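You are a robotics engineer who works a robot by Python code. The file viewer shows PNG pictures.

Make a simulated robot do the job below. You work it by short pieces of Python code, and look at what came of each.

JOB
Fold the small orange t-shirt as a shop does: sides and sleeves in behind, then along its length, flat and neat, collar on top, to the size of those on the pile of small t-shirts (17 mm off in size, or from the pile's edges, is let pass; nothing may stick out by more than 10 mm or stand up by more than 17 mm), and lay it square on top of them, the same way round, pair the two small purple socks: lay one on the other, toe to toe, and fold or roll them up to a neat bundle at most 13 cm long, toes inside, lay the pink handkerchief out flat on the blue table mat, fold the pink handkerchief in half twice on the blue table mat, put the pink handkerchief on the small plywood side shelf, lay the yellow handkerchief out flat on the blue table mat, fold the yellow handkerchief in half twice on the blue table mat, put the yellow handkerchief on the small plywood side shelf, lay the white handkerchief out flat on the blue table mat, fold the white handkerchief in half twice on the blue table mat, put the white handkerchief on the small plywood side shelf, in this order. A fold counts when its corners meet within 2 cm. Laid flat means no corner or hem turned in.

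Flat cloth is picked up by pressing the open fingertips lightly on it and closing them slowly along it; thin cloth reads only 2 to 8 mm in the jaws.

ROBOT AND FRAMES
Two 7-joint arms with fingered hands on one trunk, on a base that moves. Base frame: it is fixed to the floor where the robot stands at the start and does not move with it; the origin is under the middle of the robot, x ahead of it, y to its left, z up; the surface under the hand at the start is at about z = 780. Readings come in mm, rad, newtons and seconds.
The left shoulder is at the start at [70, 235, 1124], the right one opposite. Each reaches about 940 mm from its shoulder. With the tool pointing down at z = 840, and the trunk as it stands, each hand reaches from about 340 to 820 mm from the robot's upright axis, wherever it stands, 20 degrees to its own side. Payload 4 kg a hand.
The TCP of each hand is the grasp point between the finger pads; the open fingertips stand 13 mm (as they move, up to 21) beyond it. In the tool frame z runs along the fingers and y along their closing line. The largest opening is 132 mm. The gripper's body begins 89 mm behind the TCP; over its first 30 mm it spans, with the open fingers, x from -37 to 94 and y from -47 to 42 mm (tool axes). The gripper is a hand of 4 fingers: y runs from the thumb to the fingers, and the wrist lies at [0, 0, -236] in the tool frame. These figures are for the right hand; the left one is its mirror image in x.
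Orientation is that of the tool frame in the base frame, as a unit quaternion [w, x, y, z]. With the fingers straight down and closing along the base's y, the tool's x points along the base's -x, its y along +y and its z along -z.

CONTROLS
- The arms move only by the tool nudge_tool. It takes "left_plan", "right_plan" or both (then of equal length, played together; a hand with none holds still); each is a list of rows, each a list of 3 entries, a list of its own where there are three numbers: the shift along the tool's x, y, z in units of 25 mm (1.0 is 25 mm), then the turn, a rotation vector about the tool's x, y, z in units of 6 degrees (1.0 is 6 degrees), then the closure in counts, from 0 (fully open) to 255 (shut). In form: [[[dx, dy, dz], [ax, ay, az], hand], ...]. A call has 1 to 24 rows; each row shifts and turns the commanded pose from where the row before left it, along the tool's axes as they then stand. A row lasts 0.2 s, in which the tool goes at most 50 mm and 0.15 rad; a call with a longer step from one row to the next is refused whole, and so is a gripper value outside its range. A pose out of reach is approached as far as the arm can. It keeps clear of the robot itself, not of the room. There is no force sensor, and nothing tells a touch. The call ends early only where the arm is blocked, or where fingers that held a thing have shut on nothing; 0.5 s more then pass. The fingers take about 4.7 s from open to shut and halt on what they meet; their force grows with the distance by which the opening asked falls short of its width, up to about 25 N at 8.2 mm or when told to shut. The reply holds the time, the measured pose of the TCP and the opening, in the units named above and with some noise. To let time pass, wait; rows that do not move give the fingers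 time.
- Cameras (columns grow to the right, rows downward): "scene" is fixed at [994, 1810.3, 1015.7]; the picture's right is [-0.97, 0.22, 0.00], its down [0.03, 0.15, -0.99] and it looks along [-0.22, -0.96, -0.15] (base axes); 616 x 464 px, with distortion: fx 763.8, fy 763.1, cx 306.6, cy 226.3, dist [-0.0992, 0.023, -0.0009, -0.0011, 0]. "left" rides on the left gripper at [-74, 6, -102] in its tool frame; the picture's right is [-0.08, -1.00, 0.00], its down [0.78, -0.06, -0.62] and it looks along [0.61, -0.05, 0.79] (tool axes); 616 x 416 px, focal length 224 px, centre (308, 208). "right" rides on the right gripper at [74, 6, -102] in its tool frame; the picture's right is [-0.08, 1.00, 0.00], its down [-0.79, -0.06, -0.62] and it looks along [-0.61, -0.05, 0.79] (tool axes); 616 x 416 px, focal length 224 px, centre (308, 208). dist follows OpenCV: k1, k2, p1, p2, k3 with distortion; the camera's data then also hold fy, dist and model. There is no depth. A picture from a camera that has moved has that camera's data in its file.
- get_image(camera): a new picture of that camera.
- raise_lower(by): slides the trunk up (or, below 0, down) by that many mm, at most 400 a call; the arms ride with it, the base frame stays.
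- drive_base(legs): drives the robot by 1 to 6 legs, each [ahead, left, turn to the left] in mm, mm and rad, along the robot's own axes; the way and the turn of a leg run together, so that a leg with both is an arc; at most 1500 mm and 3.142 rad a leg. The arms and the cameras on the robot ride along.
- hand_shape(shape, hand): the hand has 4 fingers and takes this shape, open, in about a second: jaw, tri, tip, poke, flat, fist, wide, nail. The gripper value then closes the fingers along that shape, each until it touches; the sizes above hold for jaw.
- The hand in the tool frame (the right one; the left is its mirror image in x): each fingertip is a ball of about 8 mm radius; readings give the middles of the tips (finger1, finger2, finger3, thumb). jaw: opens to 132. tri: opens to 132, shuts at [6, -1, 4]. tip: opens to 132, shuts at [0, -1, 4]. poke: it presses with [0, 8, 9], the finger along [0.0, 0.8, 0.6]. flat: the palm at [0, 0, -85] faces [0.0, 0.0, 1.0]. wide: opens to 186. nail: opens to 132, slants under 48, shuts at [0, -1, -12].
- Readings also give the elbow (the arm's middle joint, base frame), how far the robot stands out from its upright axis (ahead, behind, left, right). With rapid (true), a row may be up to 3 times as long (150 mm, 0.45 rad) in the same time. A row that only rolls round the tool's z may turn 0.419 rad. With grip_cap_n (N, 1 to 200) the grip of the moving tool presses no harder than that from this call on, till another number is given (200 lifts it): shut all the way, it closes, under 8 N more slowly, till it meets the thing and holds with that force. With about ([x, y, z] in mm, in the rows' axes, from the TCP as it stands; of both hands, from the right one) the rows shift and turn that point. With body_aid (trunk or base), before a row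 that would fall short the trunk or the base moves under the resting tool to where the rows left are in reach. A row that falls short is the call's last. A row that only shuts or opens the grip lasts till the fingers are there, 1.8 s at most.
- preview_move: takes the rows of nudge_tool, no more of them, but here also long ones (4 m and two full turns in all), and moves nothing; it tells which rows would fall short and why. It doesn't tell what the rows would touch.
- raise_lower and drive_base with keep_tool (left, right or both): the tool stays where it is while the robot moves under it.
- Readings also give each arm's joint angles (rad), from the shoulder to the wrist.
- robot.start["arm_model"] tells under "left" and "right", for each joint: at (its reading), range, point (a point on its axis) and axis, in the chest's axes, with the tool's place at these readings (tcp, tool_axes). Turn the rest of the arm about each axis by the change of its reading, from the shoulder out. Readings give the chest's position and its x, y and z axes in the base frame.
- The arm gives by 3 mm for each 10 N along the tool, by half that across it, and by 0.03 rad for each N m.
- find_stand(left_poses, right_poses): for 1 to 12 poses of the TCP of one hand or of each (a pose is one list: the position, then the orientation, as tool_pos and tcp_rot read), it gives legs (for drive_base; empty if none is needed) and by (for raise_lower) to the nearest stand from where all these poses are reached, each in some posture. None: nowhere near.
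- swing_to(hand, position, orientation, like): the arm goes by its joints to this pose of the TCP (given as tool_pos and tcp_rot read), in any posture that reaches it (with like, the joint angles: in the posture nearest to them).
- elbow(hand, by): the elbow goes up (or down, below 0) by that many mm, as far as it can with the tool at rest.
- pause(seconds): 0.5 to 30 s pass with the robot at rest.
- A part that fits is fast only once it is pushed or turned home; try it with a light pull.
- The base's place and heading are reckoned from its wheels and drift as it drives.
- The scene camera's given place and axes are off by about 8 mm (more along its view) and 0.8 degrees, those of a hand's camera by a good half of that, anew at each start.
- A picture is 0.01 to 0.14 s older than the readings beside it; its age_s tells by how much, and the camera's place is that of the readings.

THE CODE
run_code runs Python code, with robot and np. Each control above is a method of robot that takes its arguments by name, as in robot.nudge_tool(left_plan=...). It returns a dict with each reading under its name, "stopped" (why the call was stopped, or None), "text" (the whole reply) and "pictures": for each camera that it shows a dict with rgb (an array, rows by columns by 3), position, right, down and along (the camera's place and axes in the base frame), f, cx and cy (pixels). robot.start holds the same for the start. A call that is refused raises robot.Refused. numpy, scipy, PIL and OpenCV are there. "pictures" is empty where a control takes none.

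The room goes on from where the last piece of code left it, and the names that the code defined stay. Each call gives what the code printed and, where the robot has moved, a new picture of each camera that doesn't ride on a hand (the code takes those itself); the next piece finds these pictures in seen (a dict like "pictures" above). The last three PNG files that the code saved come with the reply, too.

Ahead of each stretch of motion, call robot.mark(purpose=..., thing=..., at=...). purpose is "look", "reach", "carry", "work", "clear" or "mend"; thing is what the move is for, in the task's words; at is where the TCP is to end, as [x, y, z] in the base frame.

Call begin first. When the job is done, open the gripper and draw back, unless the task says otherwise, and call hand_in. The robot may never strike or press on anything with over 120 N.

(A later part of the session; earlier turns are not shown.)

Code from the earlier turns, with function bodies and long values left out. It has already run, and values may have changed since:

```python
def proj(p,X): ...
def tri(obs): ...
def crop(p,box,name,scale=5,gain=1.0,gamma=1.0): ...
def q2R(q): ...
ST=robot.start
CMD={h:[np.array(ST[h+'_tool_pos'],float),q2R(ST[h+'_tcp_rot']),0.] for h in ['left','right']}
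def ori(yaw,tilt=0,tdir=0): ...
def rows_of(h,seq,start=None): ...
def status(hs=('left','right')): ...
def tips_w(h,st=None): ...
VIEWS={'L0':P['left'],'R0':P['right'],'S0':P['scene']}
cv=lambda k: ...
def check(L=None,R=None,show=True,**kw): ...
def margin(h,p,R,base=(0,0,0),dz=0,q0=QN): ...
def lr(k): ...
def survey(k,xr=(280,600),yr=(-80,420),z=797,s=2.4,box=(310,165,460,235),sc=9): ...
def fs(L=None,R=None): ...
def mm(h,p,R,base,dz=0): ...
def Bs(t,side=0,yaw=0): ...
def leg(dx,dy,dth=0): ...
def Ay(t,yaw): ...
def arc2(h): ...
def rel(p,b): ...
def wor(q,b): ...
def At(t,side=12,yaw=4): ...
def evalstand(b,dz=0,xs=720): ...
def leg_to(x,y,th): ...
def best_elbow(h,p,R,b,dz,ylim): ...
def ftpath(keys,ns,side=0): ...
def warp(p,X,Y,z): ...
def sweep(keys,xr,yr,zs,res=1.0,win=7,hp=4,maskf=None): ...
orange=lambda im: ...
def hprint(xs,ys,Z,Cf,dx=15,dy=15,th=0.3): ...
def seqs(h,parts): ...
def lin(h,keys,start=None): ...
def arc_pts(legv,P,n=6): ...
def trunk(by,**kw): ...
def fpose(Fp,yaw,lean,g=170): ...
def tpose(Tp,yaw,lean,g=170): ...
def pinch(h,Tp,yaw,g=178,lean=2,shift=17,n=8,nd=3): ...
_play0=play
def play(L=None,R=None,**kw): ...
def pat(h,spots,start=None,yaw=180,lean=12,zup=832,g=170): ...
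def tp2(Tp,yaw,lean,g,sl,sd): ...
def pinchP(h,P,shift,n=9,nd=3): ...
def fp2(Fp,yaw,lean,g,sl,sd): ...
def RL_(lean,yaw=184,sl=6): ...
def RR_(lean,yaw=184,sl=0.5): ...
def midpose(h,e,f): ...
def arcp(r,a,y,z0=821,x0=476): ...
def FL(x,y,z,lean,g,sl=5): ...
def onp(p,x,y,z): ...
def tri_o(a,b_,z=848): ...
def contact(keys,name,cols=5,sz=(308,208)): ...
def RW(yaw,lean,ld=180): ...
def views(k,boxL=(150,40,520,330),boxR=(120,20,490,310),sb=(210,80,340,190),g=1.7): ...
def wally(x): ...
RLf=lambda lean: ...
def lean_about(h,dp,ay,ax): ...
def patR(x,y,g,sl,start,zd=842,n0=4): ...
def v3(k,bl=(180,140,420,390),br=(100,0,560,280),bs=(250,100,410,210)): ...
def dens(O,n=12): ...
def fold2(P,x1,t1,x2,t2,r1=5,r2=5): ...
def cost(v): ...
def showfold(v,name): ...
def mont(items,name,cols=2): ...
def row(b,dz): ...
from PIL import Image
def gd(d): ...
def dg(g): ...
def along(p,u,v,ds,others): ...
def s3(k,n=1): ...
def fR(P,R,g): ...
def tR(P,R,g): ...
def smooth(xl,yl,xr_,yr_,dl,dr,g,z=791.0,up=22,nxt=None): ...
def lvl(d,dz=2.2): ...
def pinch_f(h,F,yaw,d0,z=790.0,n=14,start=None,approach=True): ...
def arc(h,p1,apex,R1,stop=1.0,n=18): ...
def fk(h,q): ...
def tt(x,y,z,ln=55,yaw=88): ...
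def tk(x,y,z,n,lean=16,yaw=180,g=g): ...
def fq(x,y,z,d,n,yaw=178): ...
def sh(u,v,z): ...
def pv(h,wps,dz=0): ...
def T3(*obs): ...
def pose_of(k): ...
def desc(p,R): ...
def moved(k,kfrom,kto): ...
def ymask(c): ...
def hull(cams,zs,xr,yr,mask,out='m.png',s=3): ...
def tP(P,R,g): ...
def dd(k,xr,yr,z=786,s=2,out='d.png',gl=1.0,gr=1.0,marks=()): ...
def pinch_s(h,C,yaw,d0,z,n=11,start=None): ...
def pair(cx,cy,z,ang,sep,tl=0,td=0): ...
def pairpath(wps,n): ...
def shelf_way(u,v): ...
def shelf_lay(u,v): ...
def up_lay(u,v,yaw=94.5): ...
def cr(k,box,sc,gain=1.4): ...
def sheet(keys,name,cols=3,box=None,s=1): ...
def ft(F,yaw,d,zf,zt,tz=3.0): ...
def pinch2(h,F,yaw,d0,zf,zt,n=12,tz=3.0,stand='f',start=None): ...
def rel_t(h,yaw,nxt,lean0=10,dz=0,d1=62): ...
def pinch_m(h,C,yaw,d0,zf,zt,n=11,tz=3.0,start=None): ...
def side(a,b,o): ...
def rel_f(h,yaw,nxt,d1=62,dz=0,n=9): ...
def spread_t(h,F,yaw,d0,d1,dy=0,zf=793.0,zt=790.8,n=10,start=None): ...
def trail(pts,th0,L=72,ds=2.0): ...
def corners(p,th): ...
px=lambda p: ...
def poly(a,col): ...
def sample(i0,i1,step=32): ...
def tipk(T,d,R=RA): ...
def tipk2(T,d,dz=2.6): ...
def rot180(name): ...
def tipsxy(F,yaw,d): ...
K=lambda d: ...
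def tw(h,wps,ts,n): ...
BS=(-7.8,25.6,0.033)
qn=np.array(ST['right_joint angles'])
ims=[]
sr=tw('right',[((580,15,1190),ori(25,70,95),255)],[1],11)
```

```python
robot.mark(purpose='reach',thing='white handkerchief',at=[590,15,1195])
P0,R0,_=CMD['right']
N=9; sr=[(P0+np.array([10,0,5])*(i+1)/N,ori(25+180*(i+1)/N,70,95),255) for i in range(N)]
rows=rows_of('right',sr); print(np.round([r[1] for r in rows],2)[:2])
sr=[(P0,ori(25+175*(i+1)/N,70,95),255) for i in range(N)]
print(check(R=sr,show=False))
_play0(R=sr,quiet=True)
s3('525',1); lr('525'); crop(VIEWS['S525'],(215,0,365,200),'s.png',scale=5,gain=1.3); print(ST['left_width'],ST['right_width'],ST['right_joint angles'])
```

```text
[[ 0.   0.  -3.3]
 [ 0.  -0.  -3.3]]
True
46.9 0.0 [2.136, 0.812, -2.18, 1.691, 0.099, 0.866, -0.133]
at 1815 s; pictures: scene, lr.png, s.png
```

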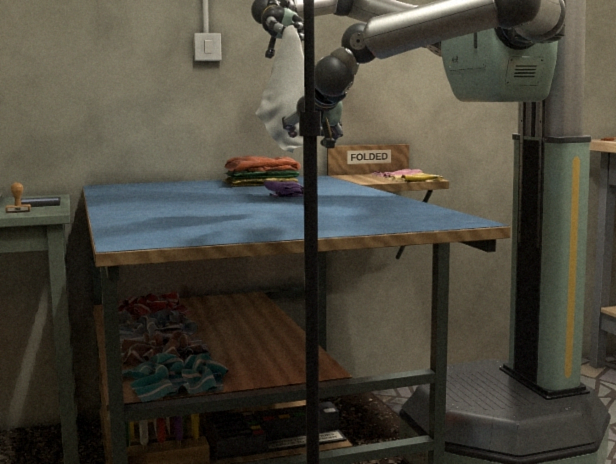

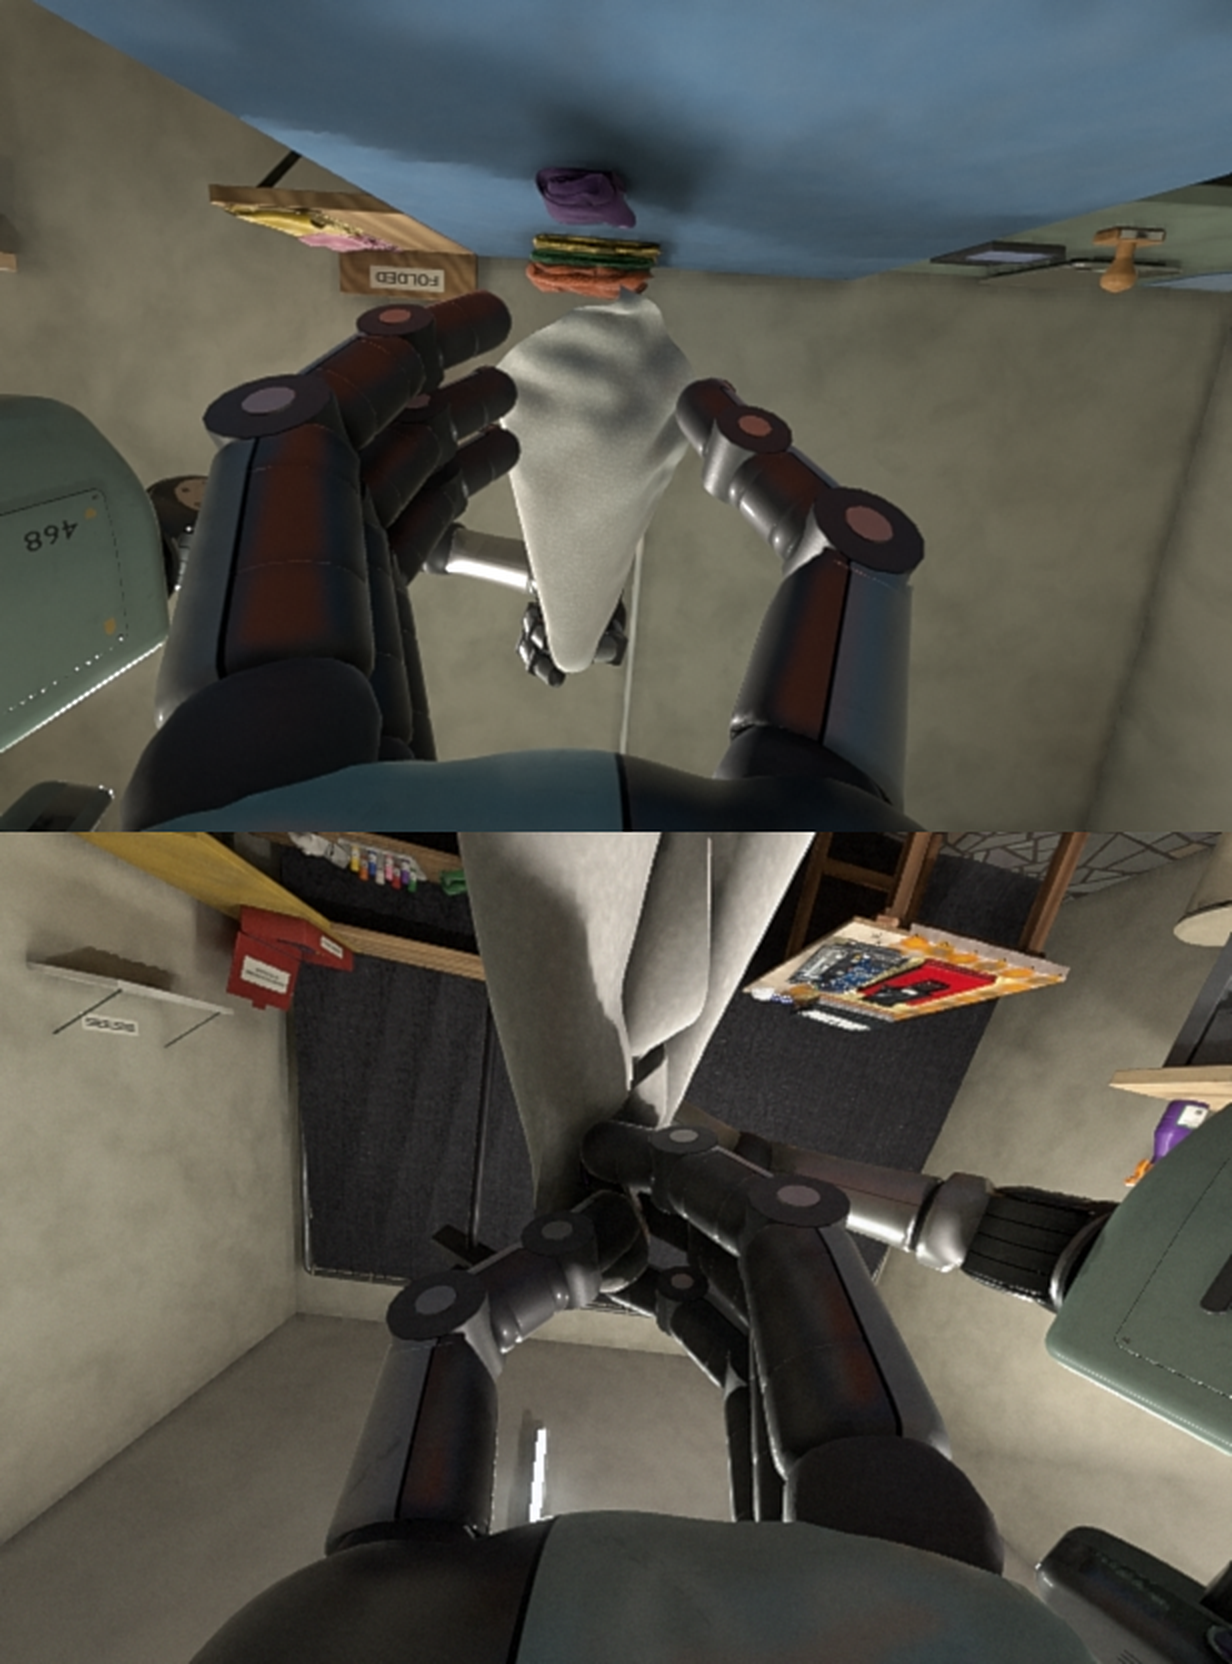

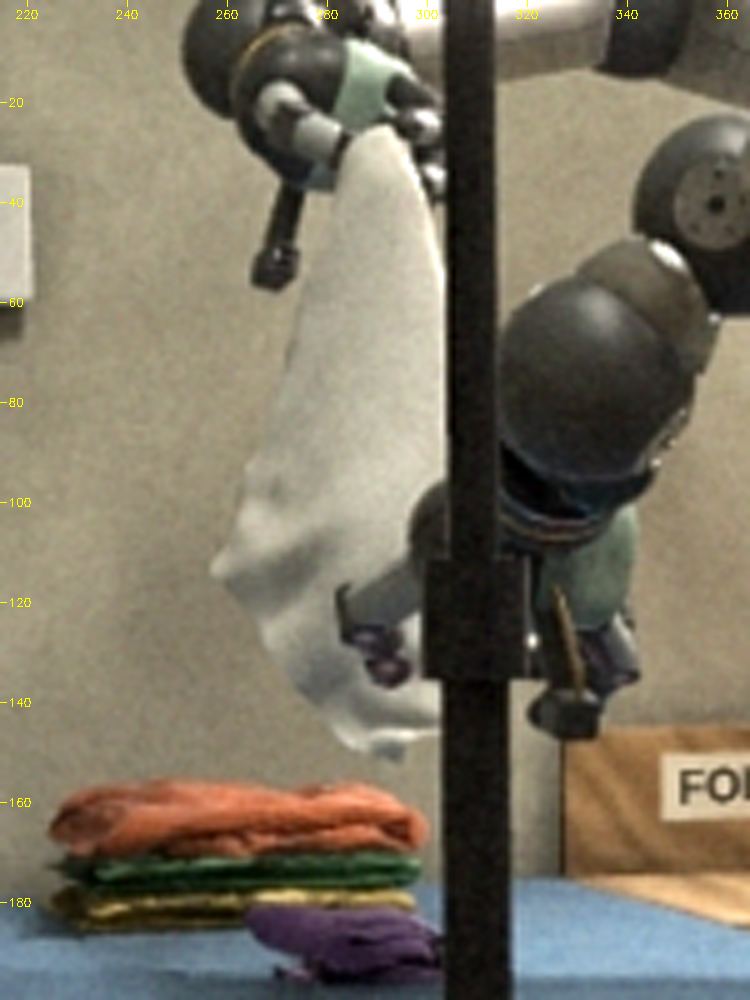

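```python
robot.mark(purpose='reach',thing='white handkerchief',at=[592,135,995])
sr=tw('right',[((595,10,1190),ori(251),255)],[1],13)
sl=tw('left',[((592,200,972),ori(180,64,270),gd(64)),((592,138,995),ori(180,72,270),gd(62))],[1.2,2],13)
print(check(L=sl,R=sr,show=False))
play(L=sl,R=sr,quiet=True)
s3('526',1); lr('526'); crop(VIEWS['S526'],(215,0,365,200),'s.png',scale=5,gain=1.3); print(ST['left_width'],ST['right_width'],ST['right_joint angles'])
```

```text
True
44.4 0.0 [2.569, -0.099, -2.524, 1.257, -0.85, 1.227, -1.452]
at 1820 s; pictures: scene, lr.png, s.png
```

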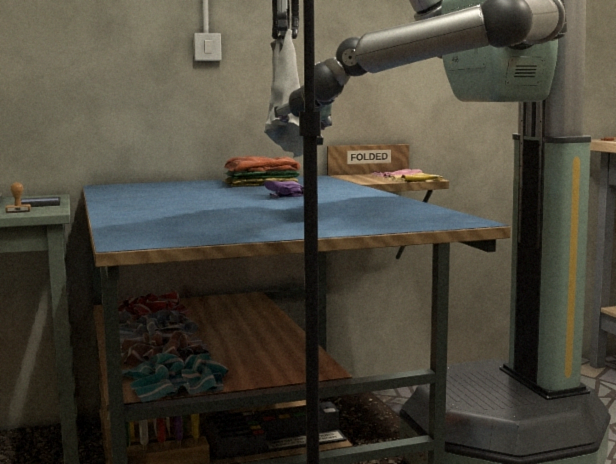

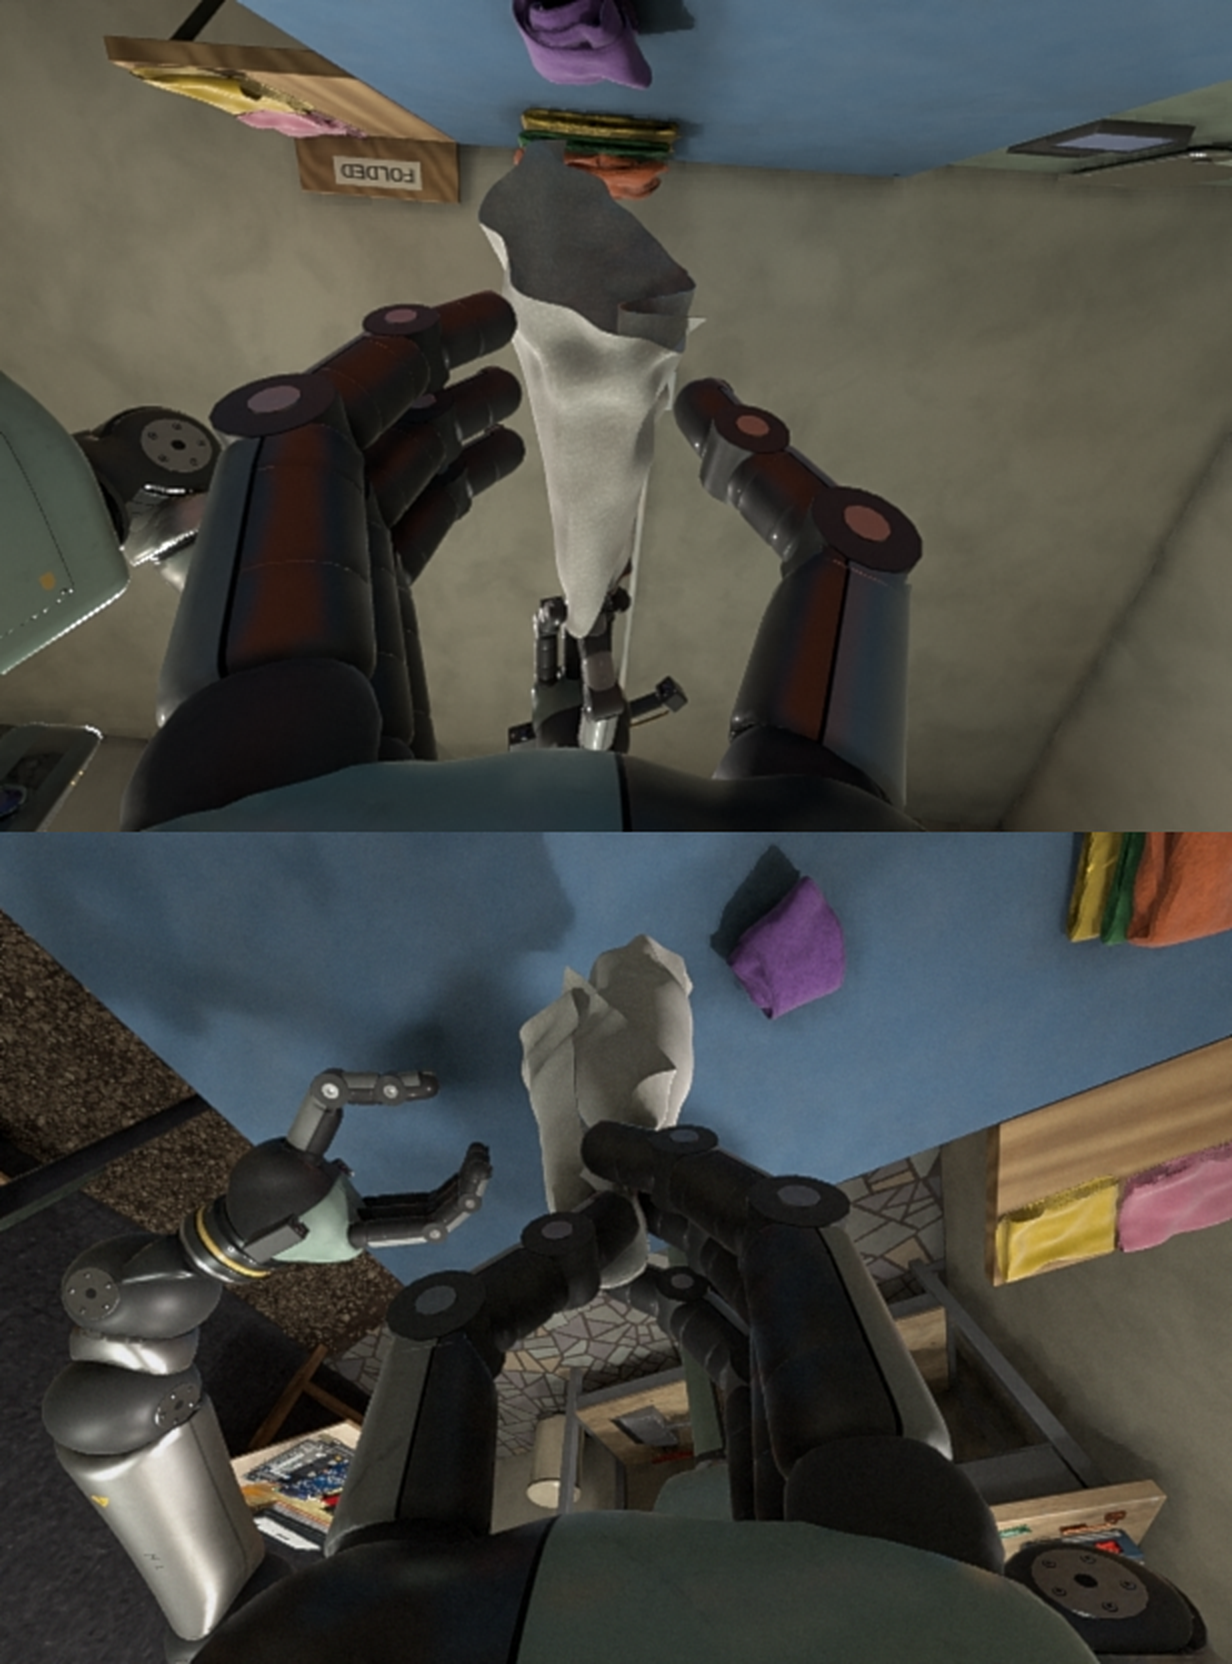

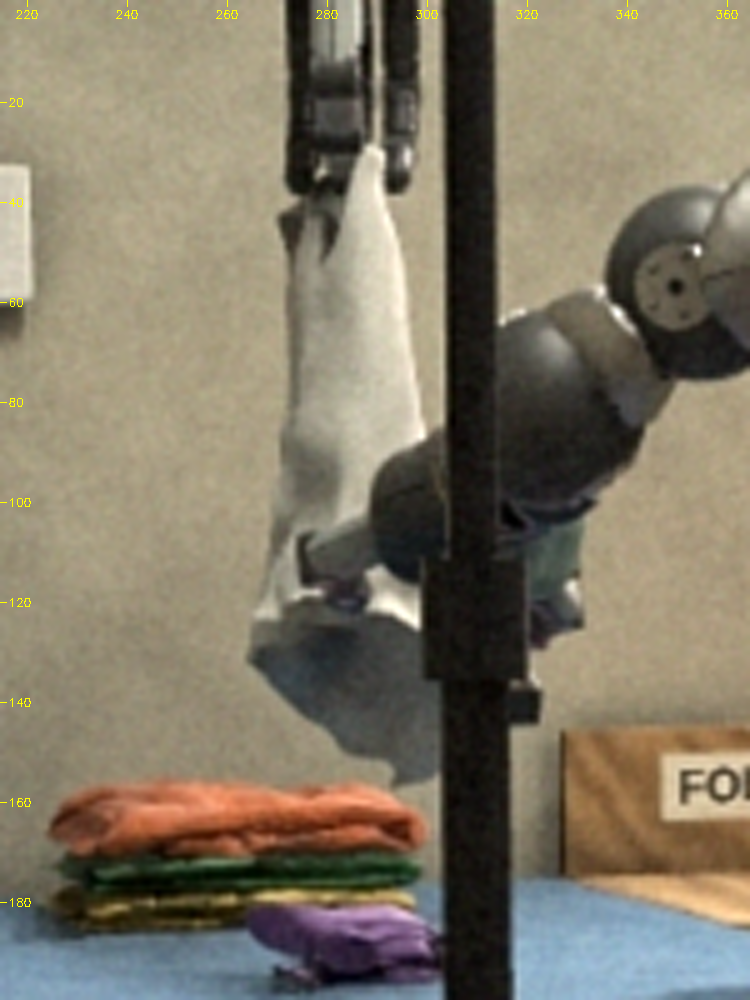

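```python
s3('526',4)
crop(VIEWS['L526'],(230,60,370,240),'a.png',scale=7,gain=1.9)
crop(VIEWS['R526'],(250,40,360,220),'b.png',scale=7,gain=1.7); side('a.png','b.png','o.png')
L9=cv('L526');R9=cv('R526');S9=cv('S526')
for a,b in [((353,160),(284,68)),((341,177),(284,80)),((341,177),(263,98)),((316,168),(260,102)),((347,142),(322,52)),((347,142),(300,58))]:
    X,e=tri([(L9,*a),(R9,*b)]); print(a,b,X.round(),e,proj(S9,X).round(),np.linalg.norm(X-CMD['right'][0]).round())
```

```text
(353, 160) (284, 68) [645.  20. 981.] [array([-1.1, -0.1]), array([-0.6, -0.9])] [269. 122.] 215.0
(341, 177) (284, 80) [635.  23. 999.] [array([-0.4, -0. ]), array([-0.2, -0.4])] [273. 114.] 195.0
(341, 177) (263, 98) [628.  57. 993.] [array([-1.6, -0. ]), array([-0.7, -1.1])] [279. 117.] 205.0
(316, 168) (260, 102) [614.  64. 984.] [array([10. , -0.4]), array([3.4, 6.6])] [285. 121.] 214.0
(347, 142) (322, 52) [644. -28. 966.] [array([-2.5, -0. ]), array([-1.3, -2.6])] [266. 128.] 233.0
(347, 142) (300, 58) [643.  -2. 964.] [array([1.5, 0.1]), array([0.8, 1.4])] [268. 129.] 231.0
at 1820 s; pictures: o.png
```

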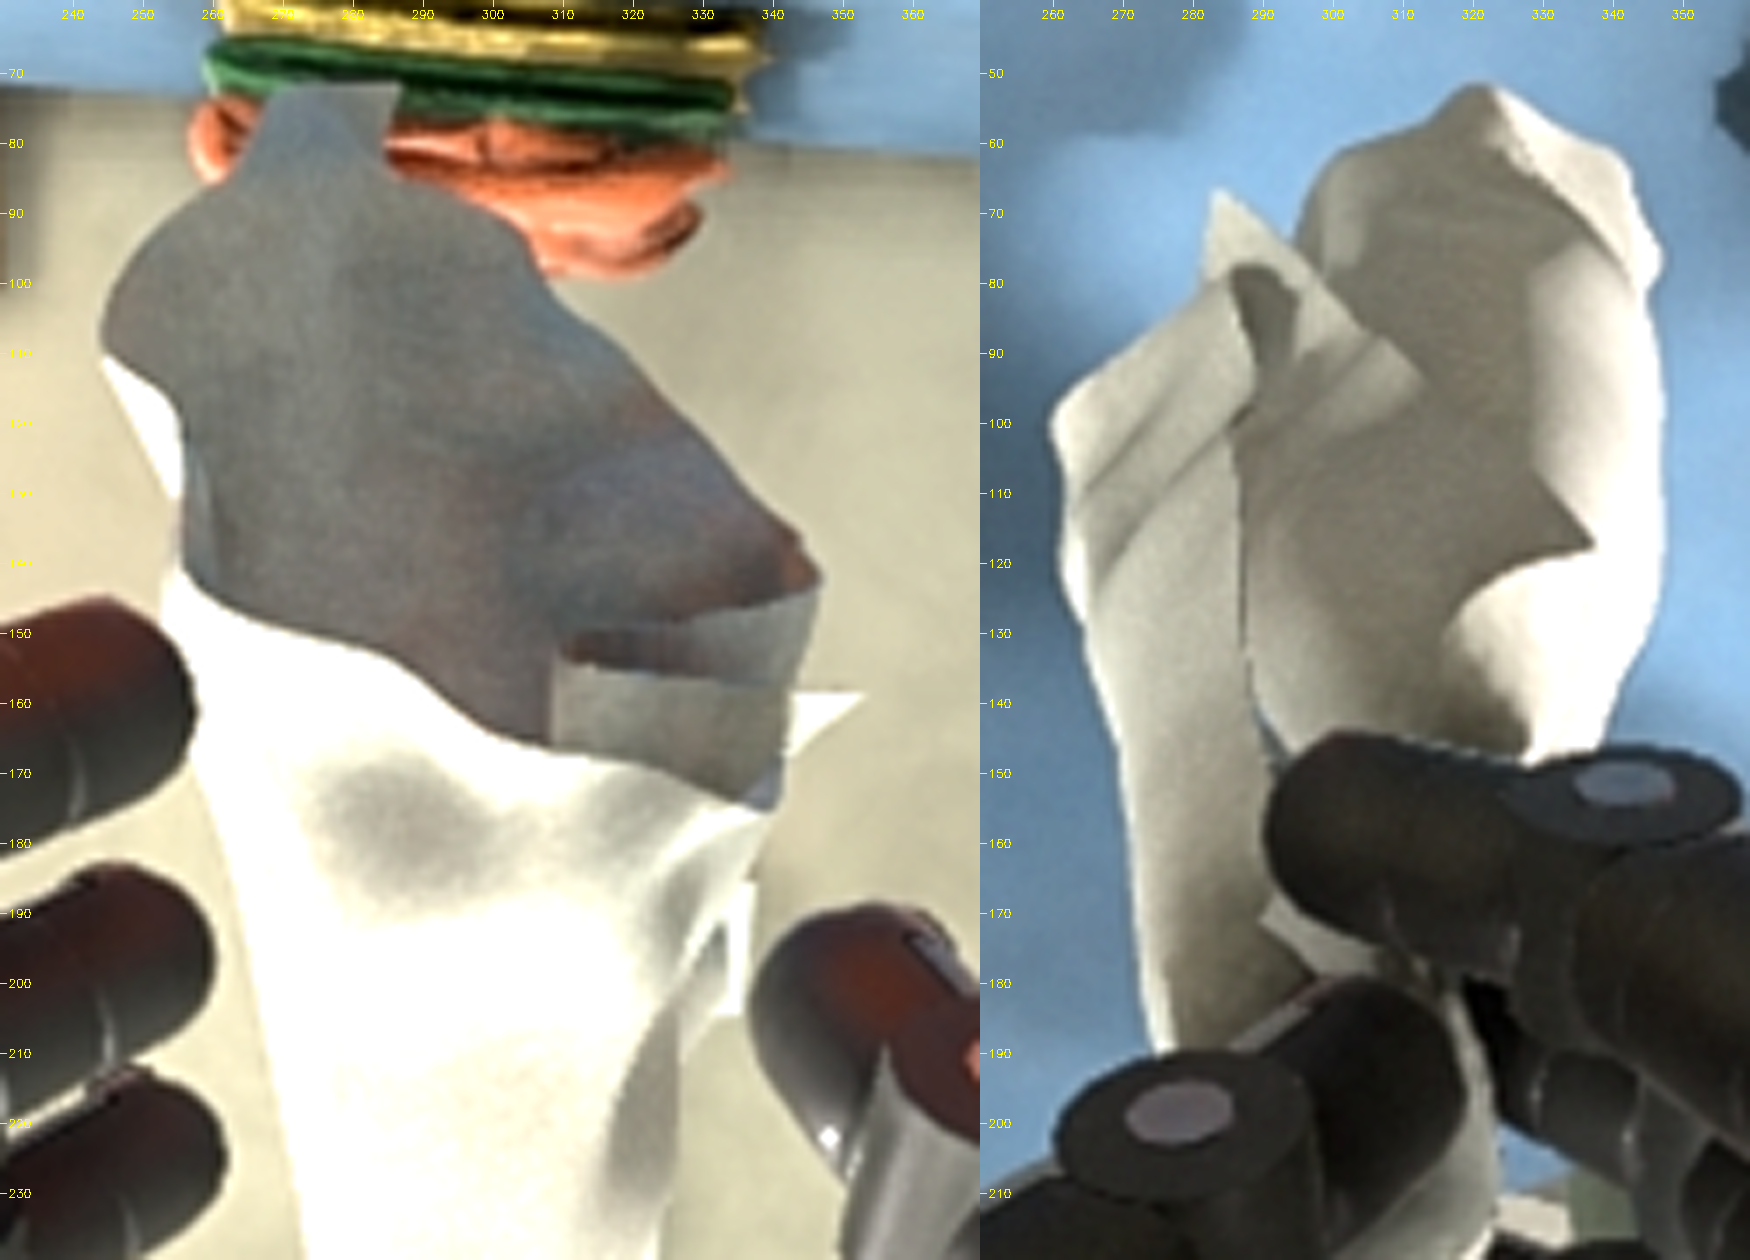

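```python
robot.mark(purpose='reach',thing='white handkerchief',at=[590,98,1010])
sr=tw('right',[((595,10,1190),ori(291),255)],[1],7)
sl=tw('left',[((590,100,1010),ori(180,78,270),gd(56))],[1],7)
print(check(L=sl,R=sr,show=False))
play(L=sl,R=sr,quiet=True)
s3('527',2); lr('527'); print(ST['left_width'],ST['right_width'],ST['right_joint angles'])
```

```text
True
38.8 0.0 [2.576, -0.098, -2.531, 1.265, -0.826, 1.227, -2.133]
at 1823 s; pictures: scene, lr.png
```

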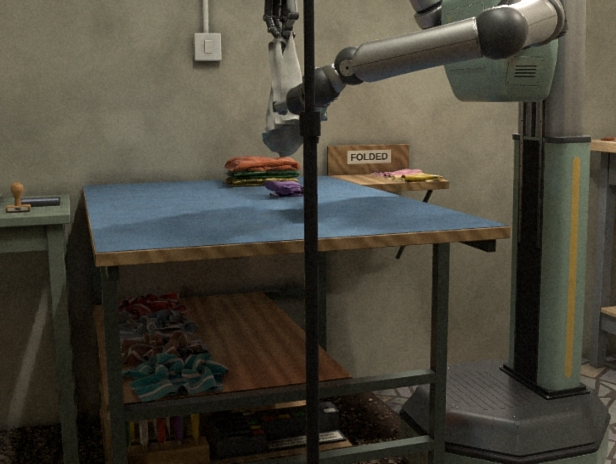

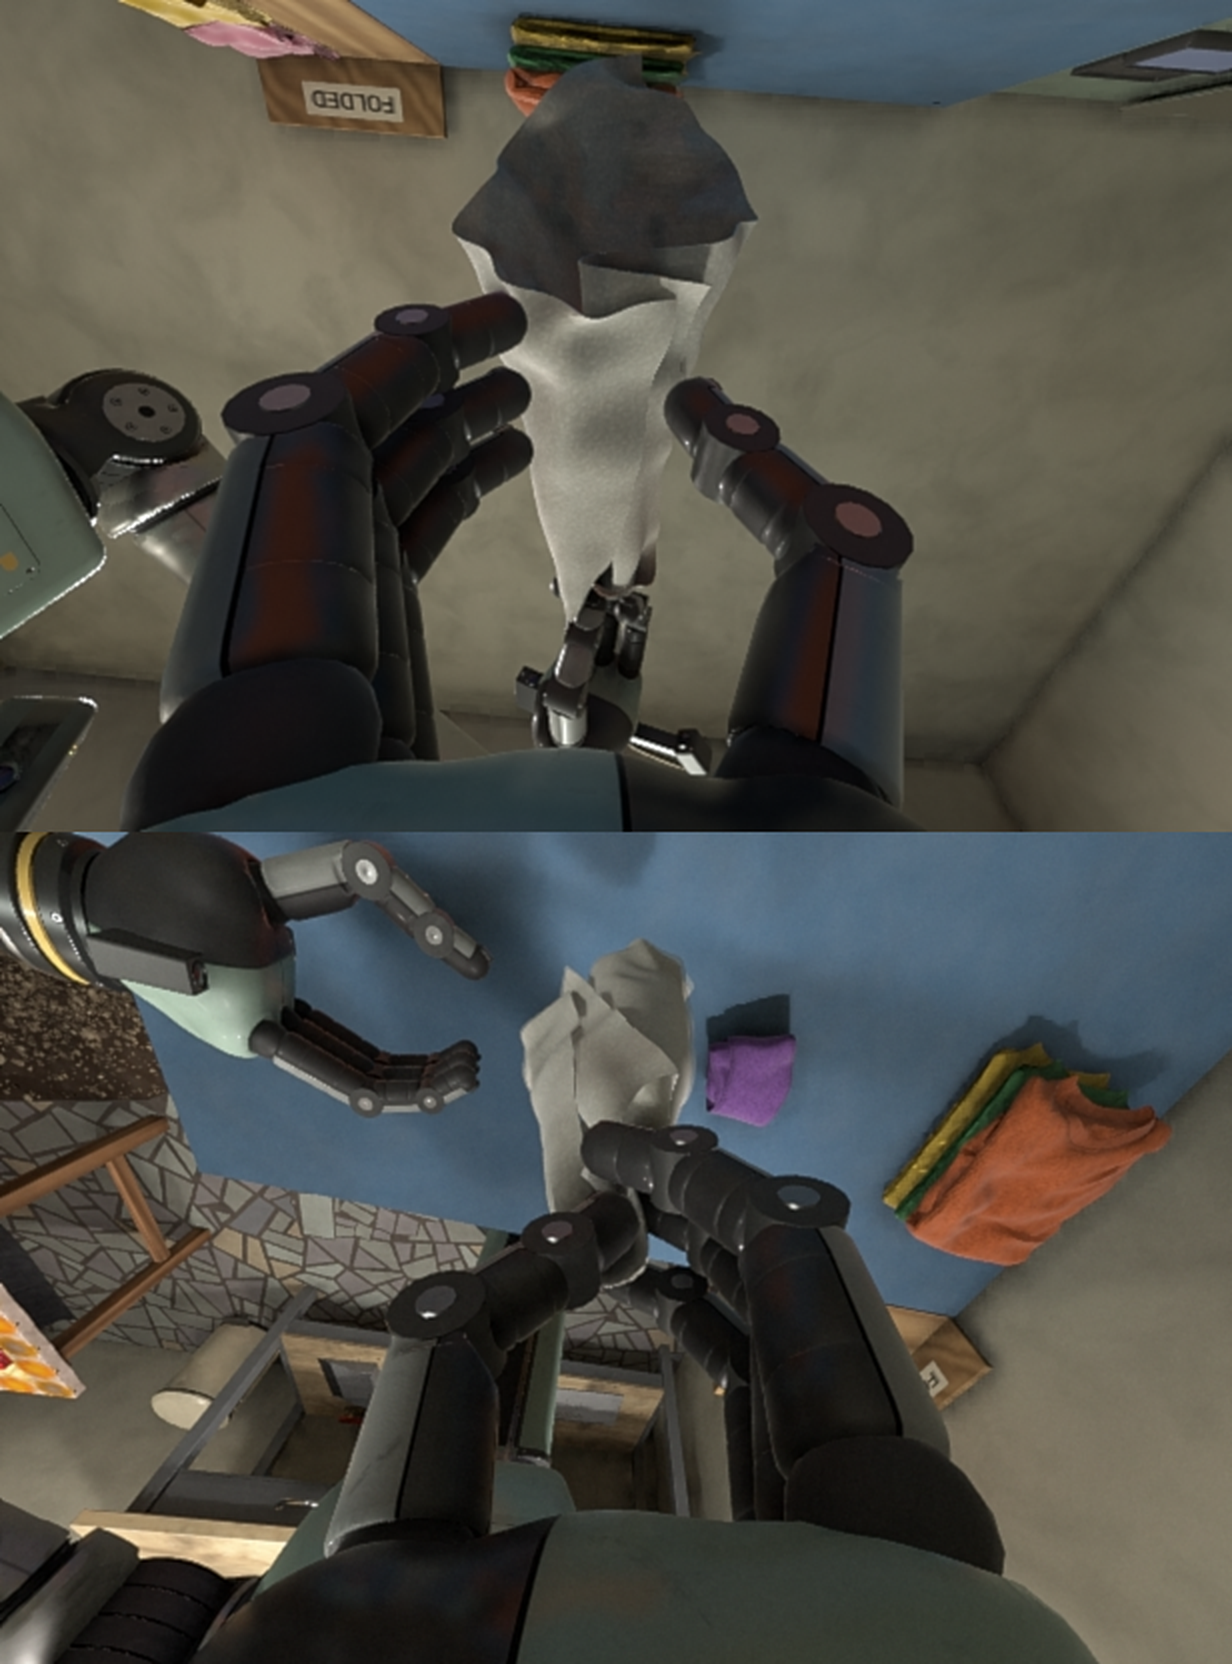

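```python
s3('527',4)
crop(VIEWS['L527'],(215,90,390,240),'a.png',scale=6,gain=1.7)
crop(VIEWS['R527'],(200,40,360,200),'b.png',scale=6,gain=1.6); side('a.png','b.png','o.png')
L9=cv('L527');R9=cv('R527');S9=cv('S527')
for a,b in [((297,158),(261,99)),((338,150),(287,80)),((354,142),(284,68)),((378,110),(322,54))]:
    X,e=tri([(L9,*a),(R9,*b)]); print(a,b,X.round(),e,proj(S9,X).round(),np.linalg.norm(X-CMD['right'][0]).round())
T=tips_w('left'); print(T, proj(R9,T).round())
```

```text
(297, 158) (261, 99) [587.  68. 990.] [array([-0.5,  0.1]), array([ 0.1, -0.3])] [297. 118.] 208.0
(338, 150) (287, 80) [617.  42. 988.] [array([-0.8,  0. ]), array([ 0.1, -0.6])] [282. 119.] 206.0
(354, 142) (284, 68) [627.  49. 980.] [array([-0.7,  0. ]), array([ 0. , -0.5])] [279. 123.] 216.0
(378, 110) (322, 54) [653.   8. 958.] [array([0., 0.]), array([-0.,  0.])] [265. 132.] 239.0
[[ 562.2   98.4  986.5]
 [ 563.9   94.3 1008.7]
 [ 562.1   90.  1031.4]
 [ 618.5   95.  1008.7]] [[235. 110.]
 [234. 114.]
 [232. 123.]
 [238.  64.]]
at 1823 s; pictures: none, as the robot has not moved
```

View o.png

```text
The path o.png is not an absolute path, it should start with `/`. Maybe you meant /o.png?
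```

```python
import os; print(os.getcwd()); Image.open('o.png').save('o2.png')
```

```text
/workdir/runs/start0
at 1823 s; pictures: none, as the robot has not moved
```

View /workdir/runs/start0/o.png

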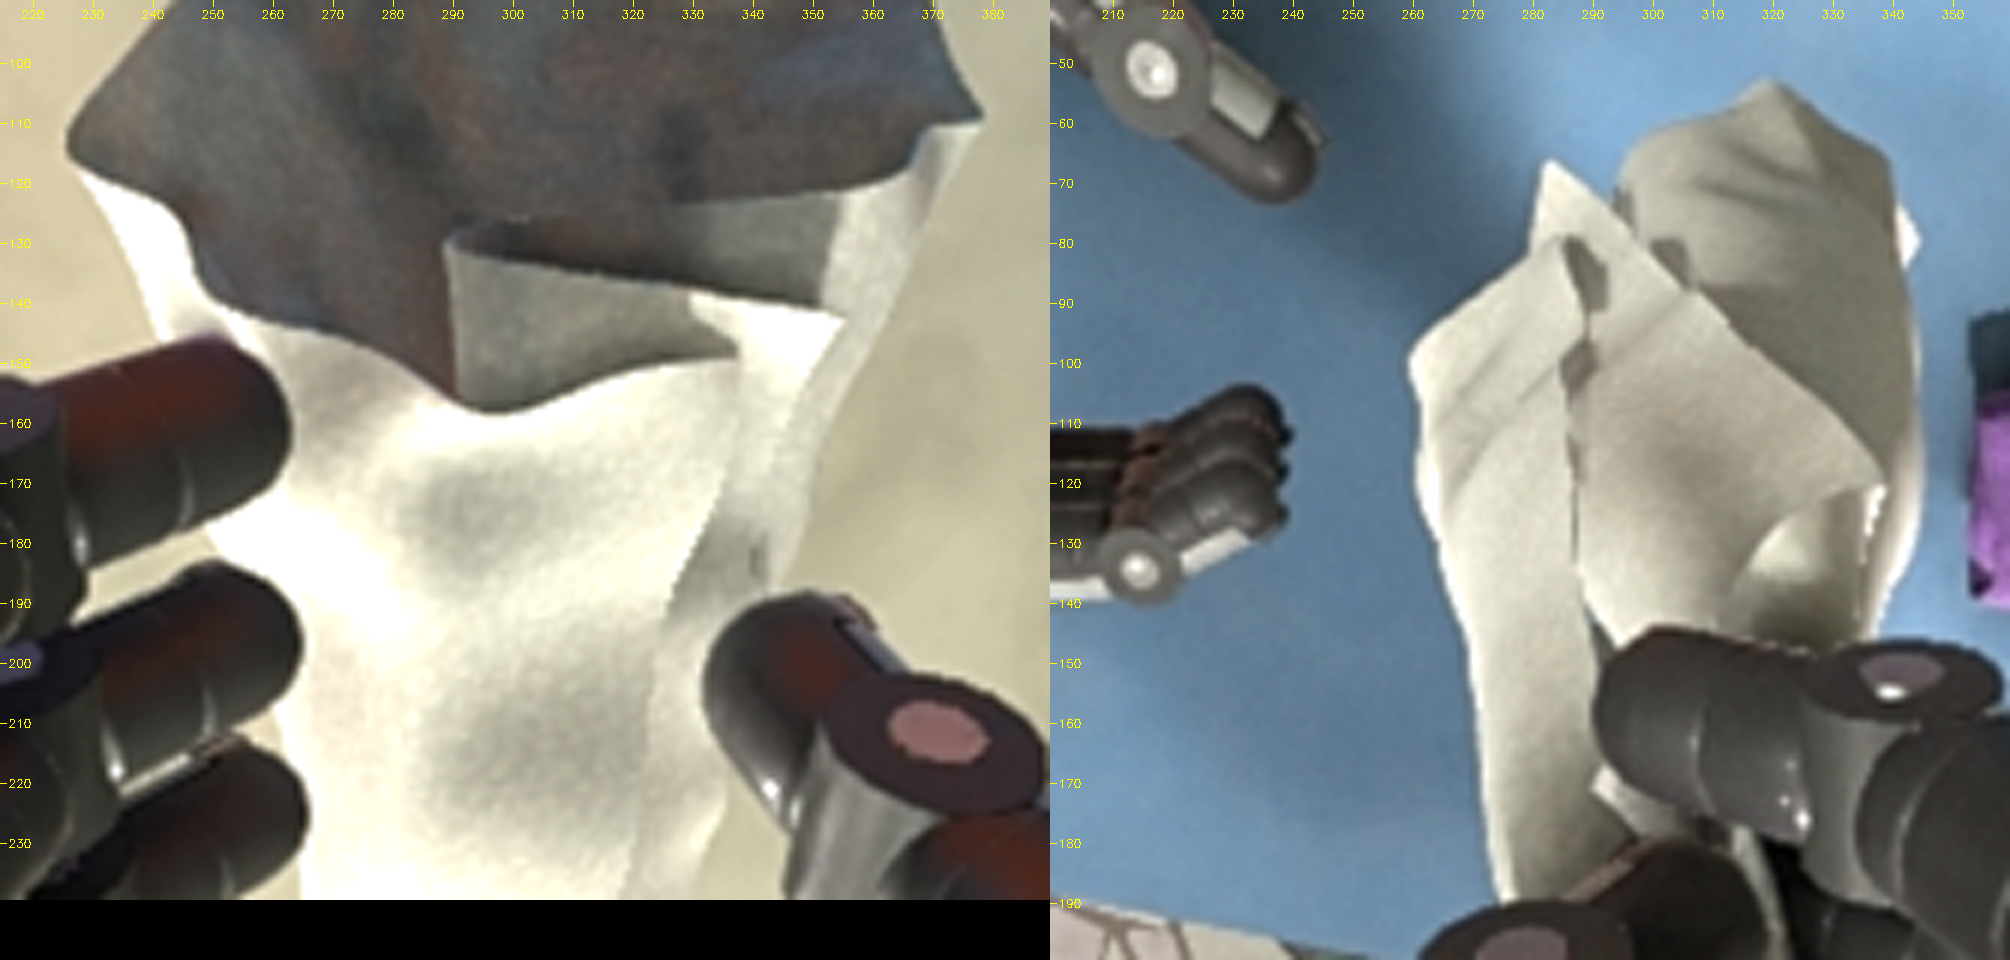

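```python
robot.mark(purpose='reach',thing='white handkerchief',at=[587,52,1004])
Rl=ori(180,80,270)
keys=[((586.5,70,1005),Rl,gd(63),3),((586.5,54,1004),Rl,gd(63),3),((586.5,51,1004),Rl,gd(40),5),((586.5,50,1004),Rl,255,5),((586.5,50,1004),Rl,255,2)]
play(L=lin('left',keys),quiet=True,grip_cap_n=12)
s3('528',2); lr('528'); status(['left'])
```

```text
left pos [ 585.5   49.7 1003.8] err [-1.  -0.3 -0.2] rot err deg [ 0.2  0.2 -0.1] w 1.8 g 255.0 
   q [1.285, 0.798, -1.527, 1.578, -0.295, 0.756, -0.476] elbow [302.1, 500.1, 1137.0] 
   tips [[-23.0, 3.7, 2.7], [-0.4, 12.8, 6.2], [23.1, 5.5, 3.9], [0.3, -4.0, 1.2]]
t 1828.5 base [-7.8, 25.6, 0.033] chest [10.1, 28.9, 1211.8] stopped None
at 1832 s; pictures: scene, lr.png
```

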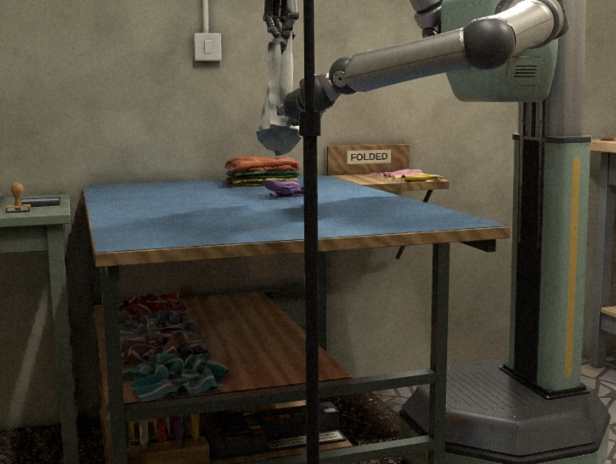

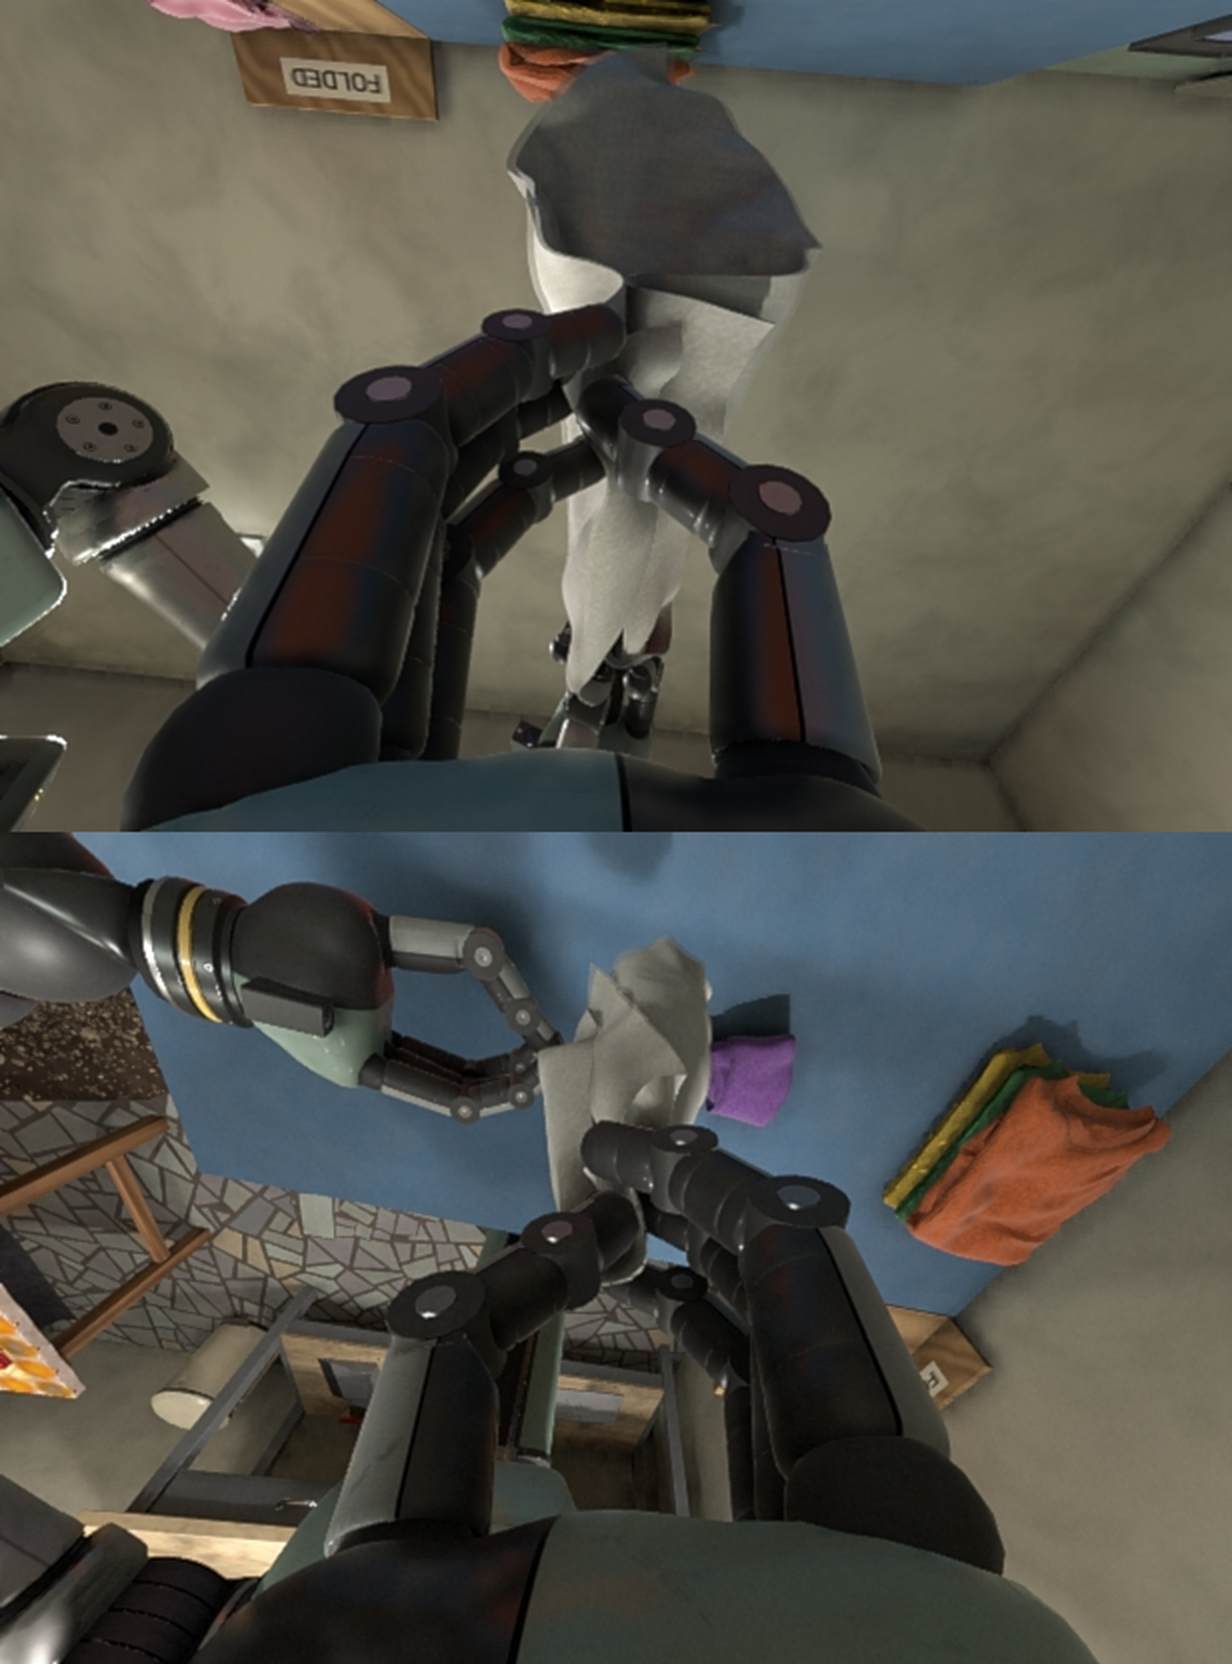

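```python
s3('528',1)
crop(VIEWS['L528'],(240,110,400,290),'a.png',scale=6,gain=2.2)
crop(VIEWS['R528'],(225,45,365,190),'b.png',scale=7,gain=1.8); side('a.png','b.png','o3.png')
```

```text
at 1836 s; pictures: o3.png
```

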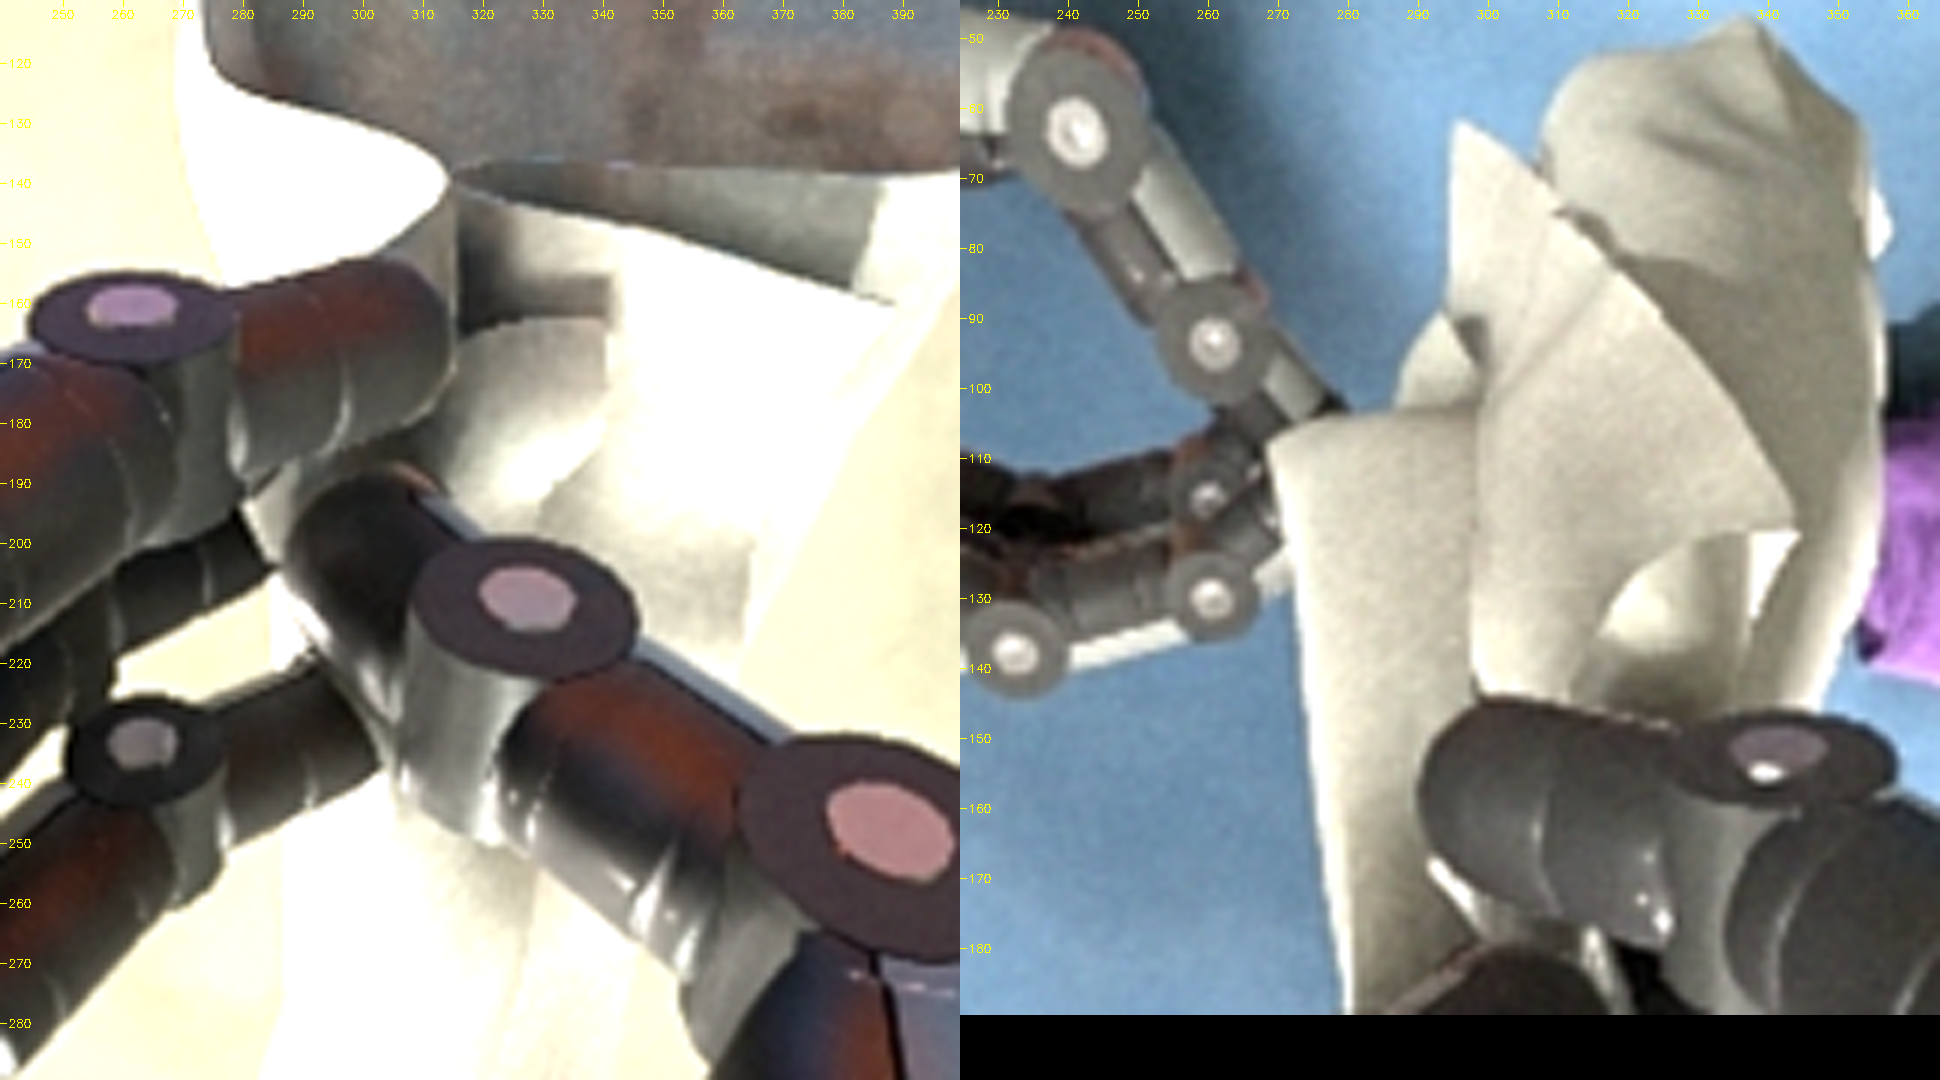

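```python
robot.mark(purpose='work',thing='white handkerchief',at=[592,115,1028])
sl=tw('left',[((592,115,1028),ori(180,62,270),255)],[1],7)
sr=tw('right',[((597,8,1168),ori(252),255)],[1],7)
print([round(np.linalg.norm(a[0]-b[0])) for a,b in zip(sl,sr)])
play(L=sl,R=sr,quiet=True)
s3('529',1); lr('529'); print(ST['left_width'],ST['left_fingertips'])
```

```text
[188, 183, 180, 177, 176, 176, 176]
0.0 [[-23.3, 0.2, 3.2], [0.3, 14.5, 6.9], [22.3, 0.6, 2.6], [-0.4, -1.9, 0.7]]
at 1840 s; pictures: scene, lr.png
```

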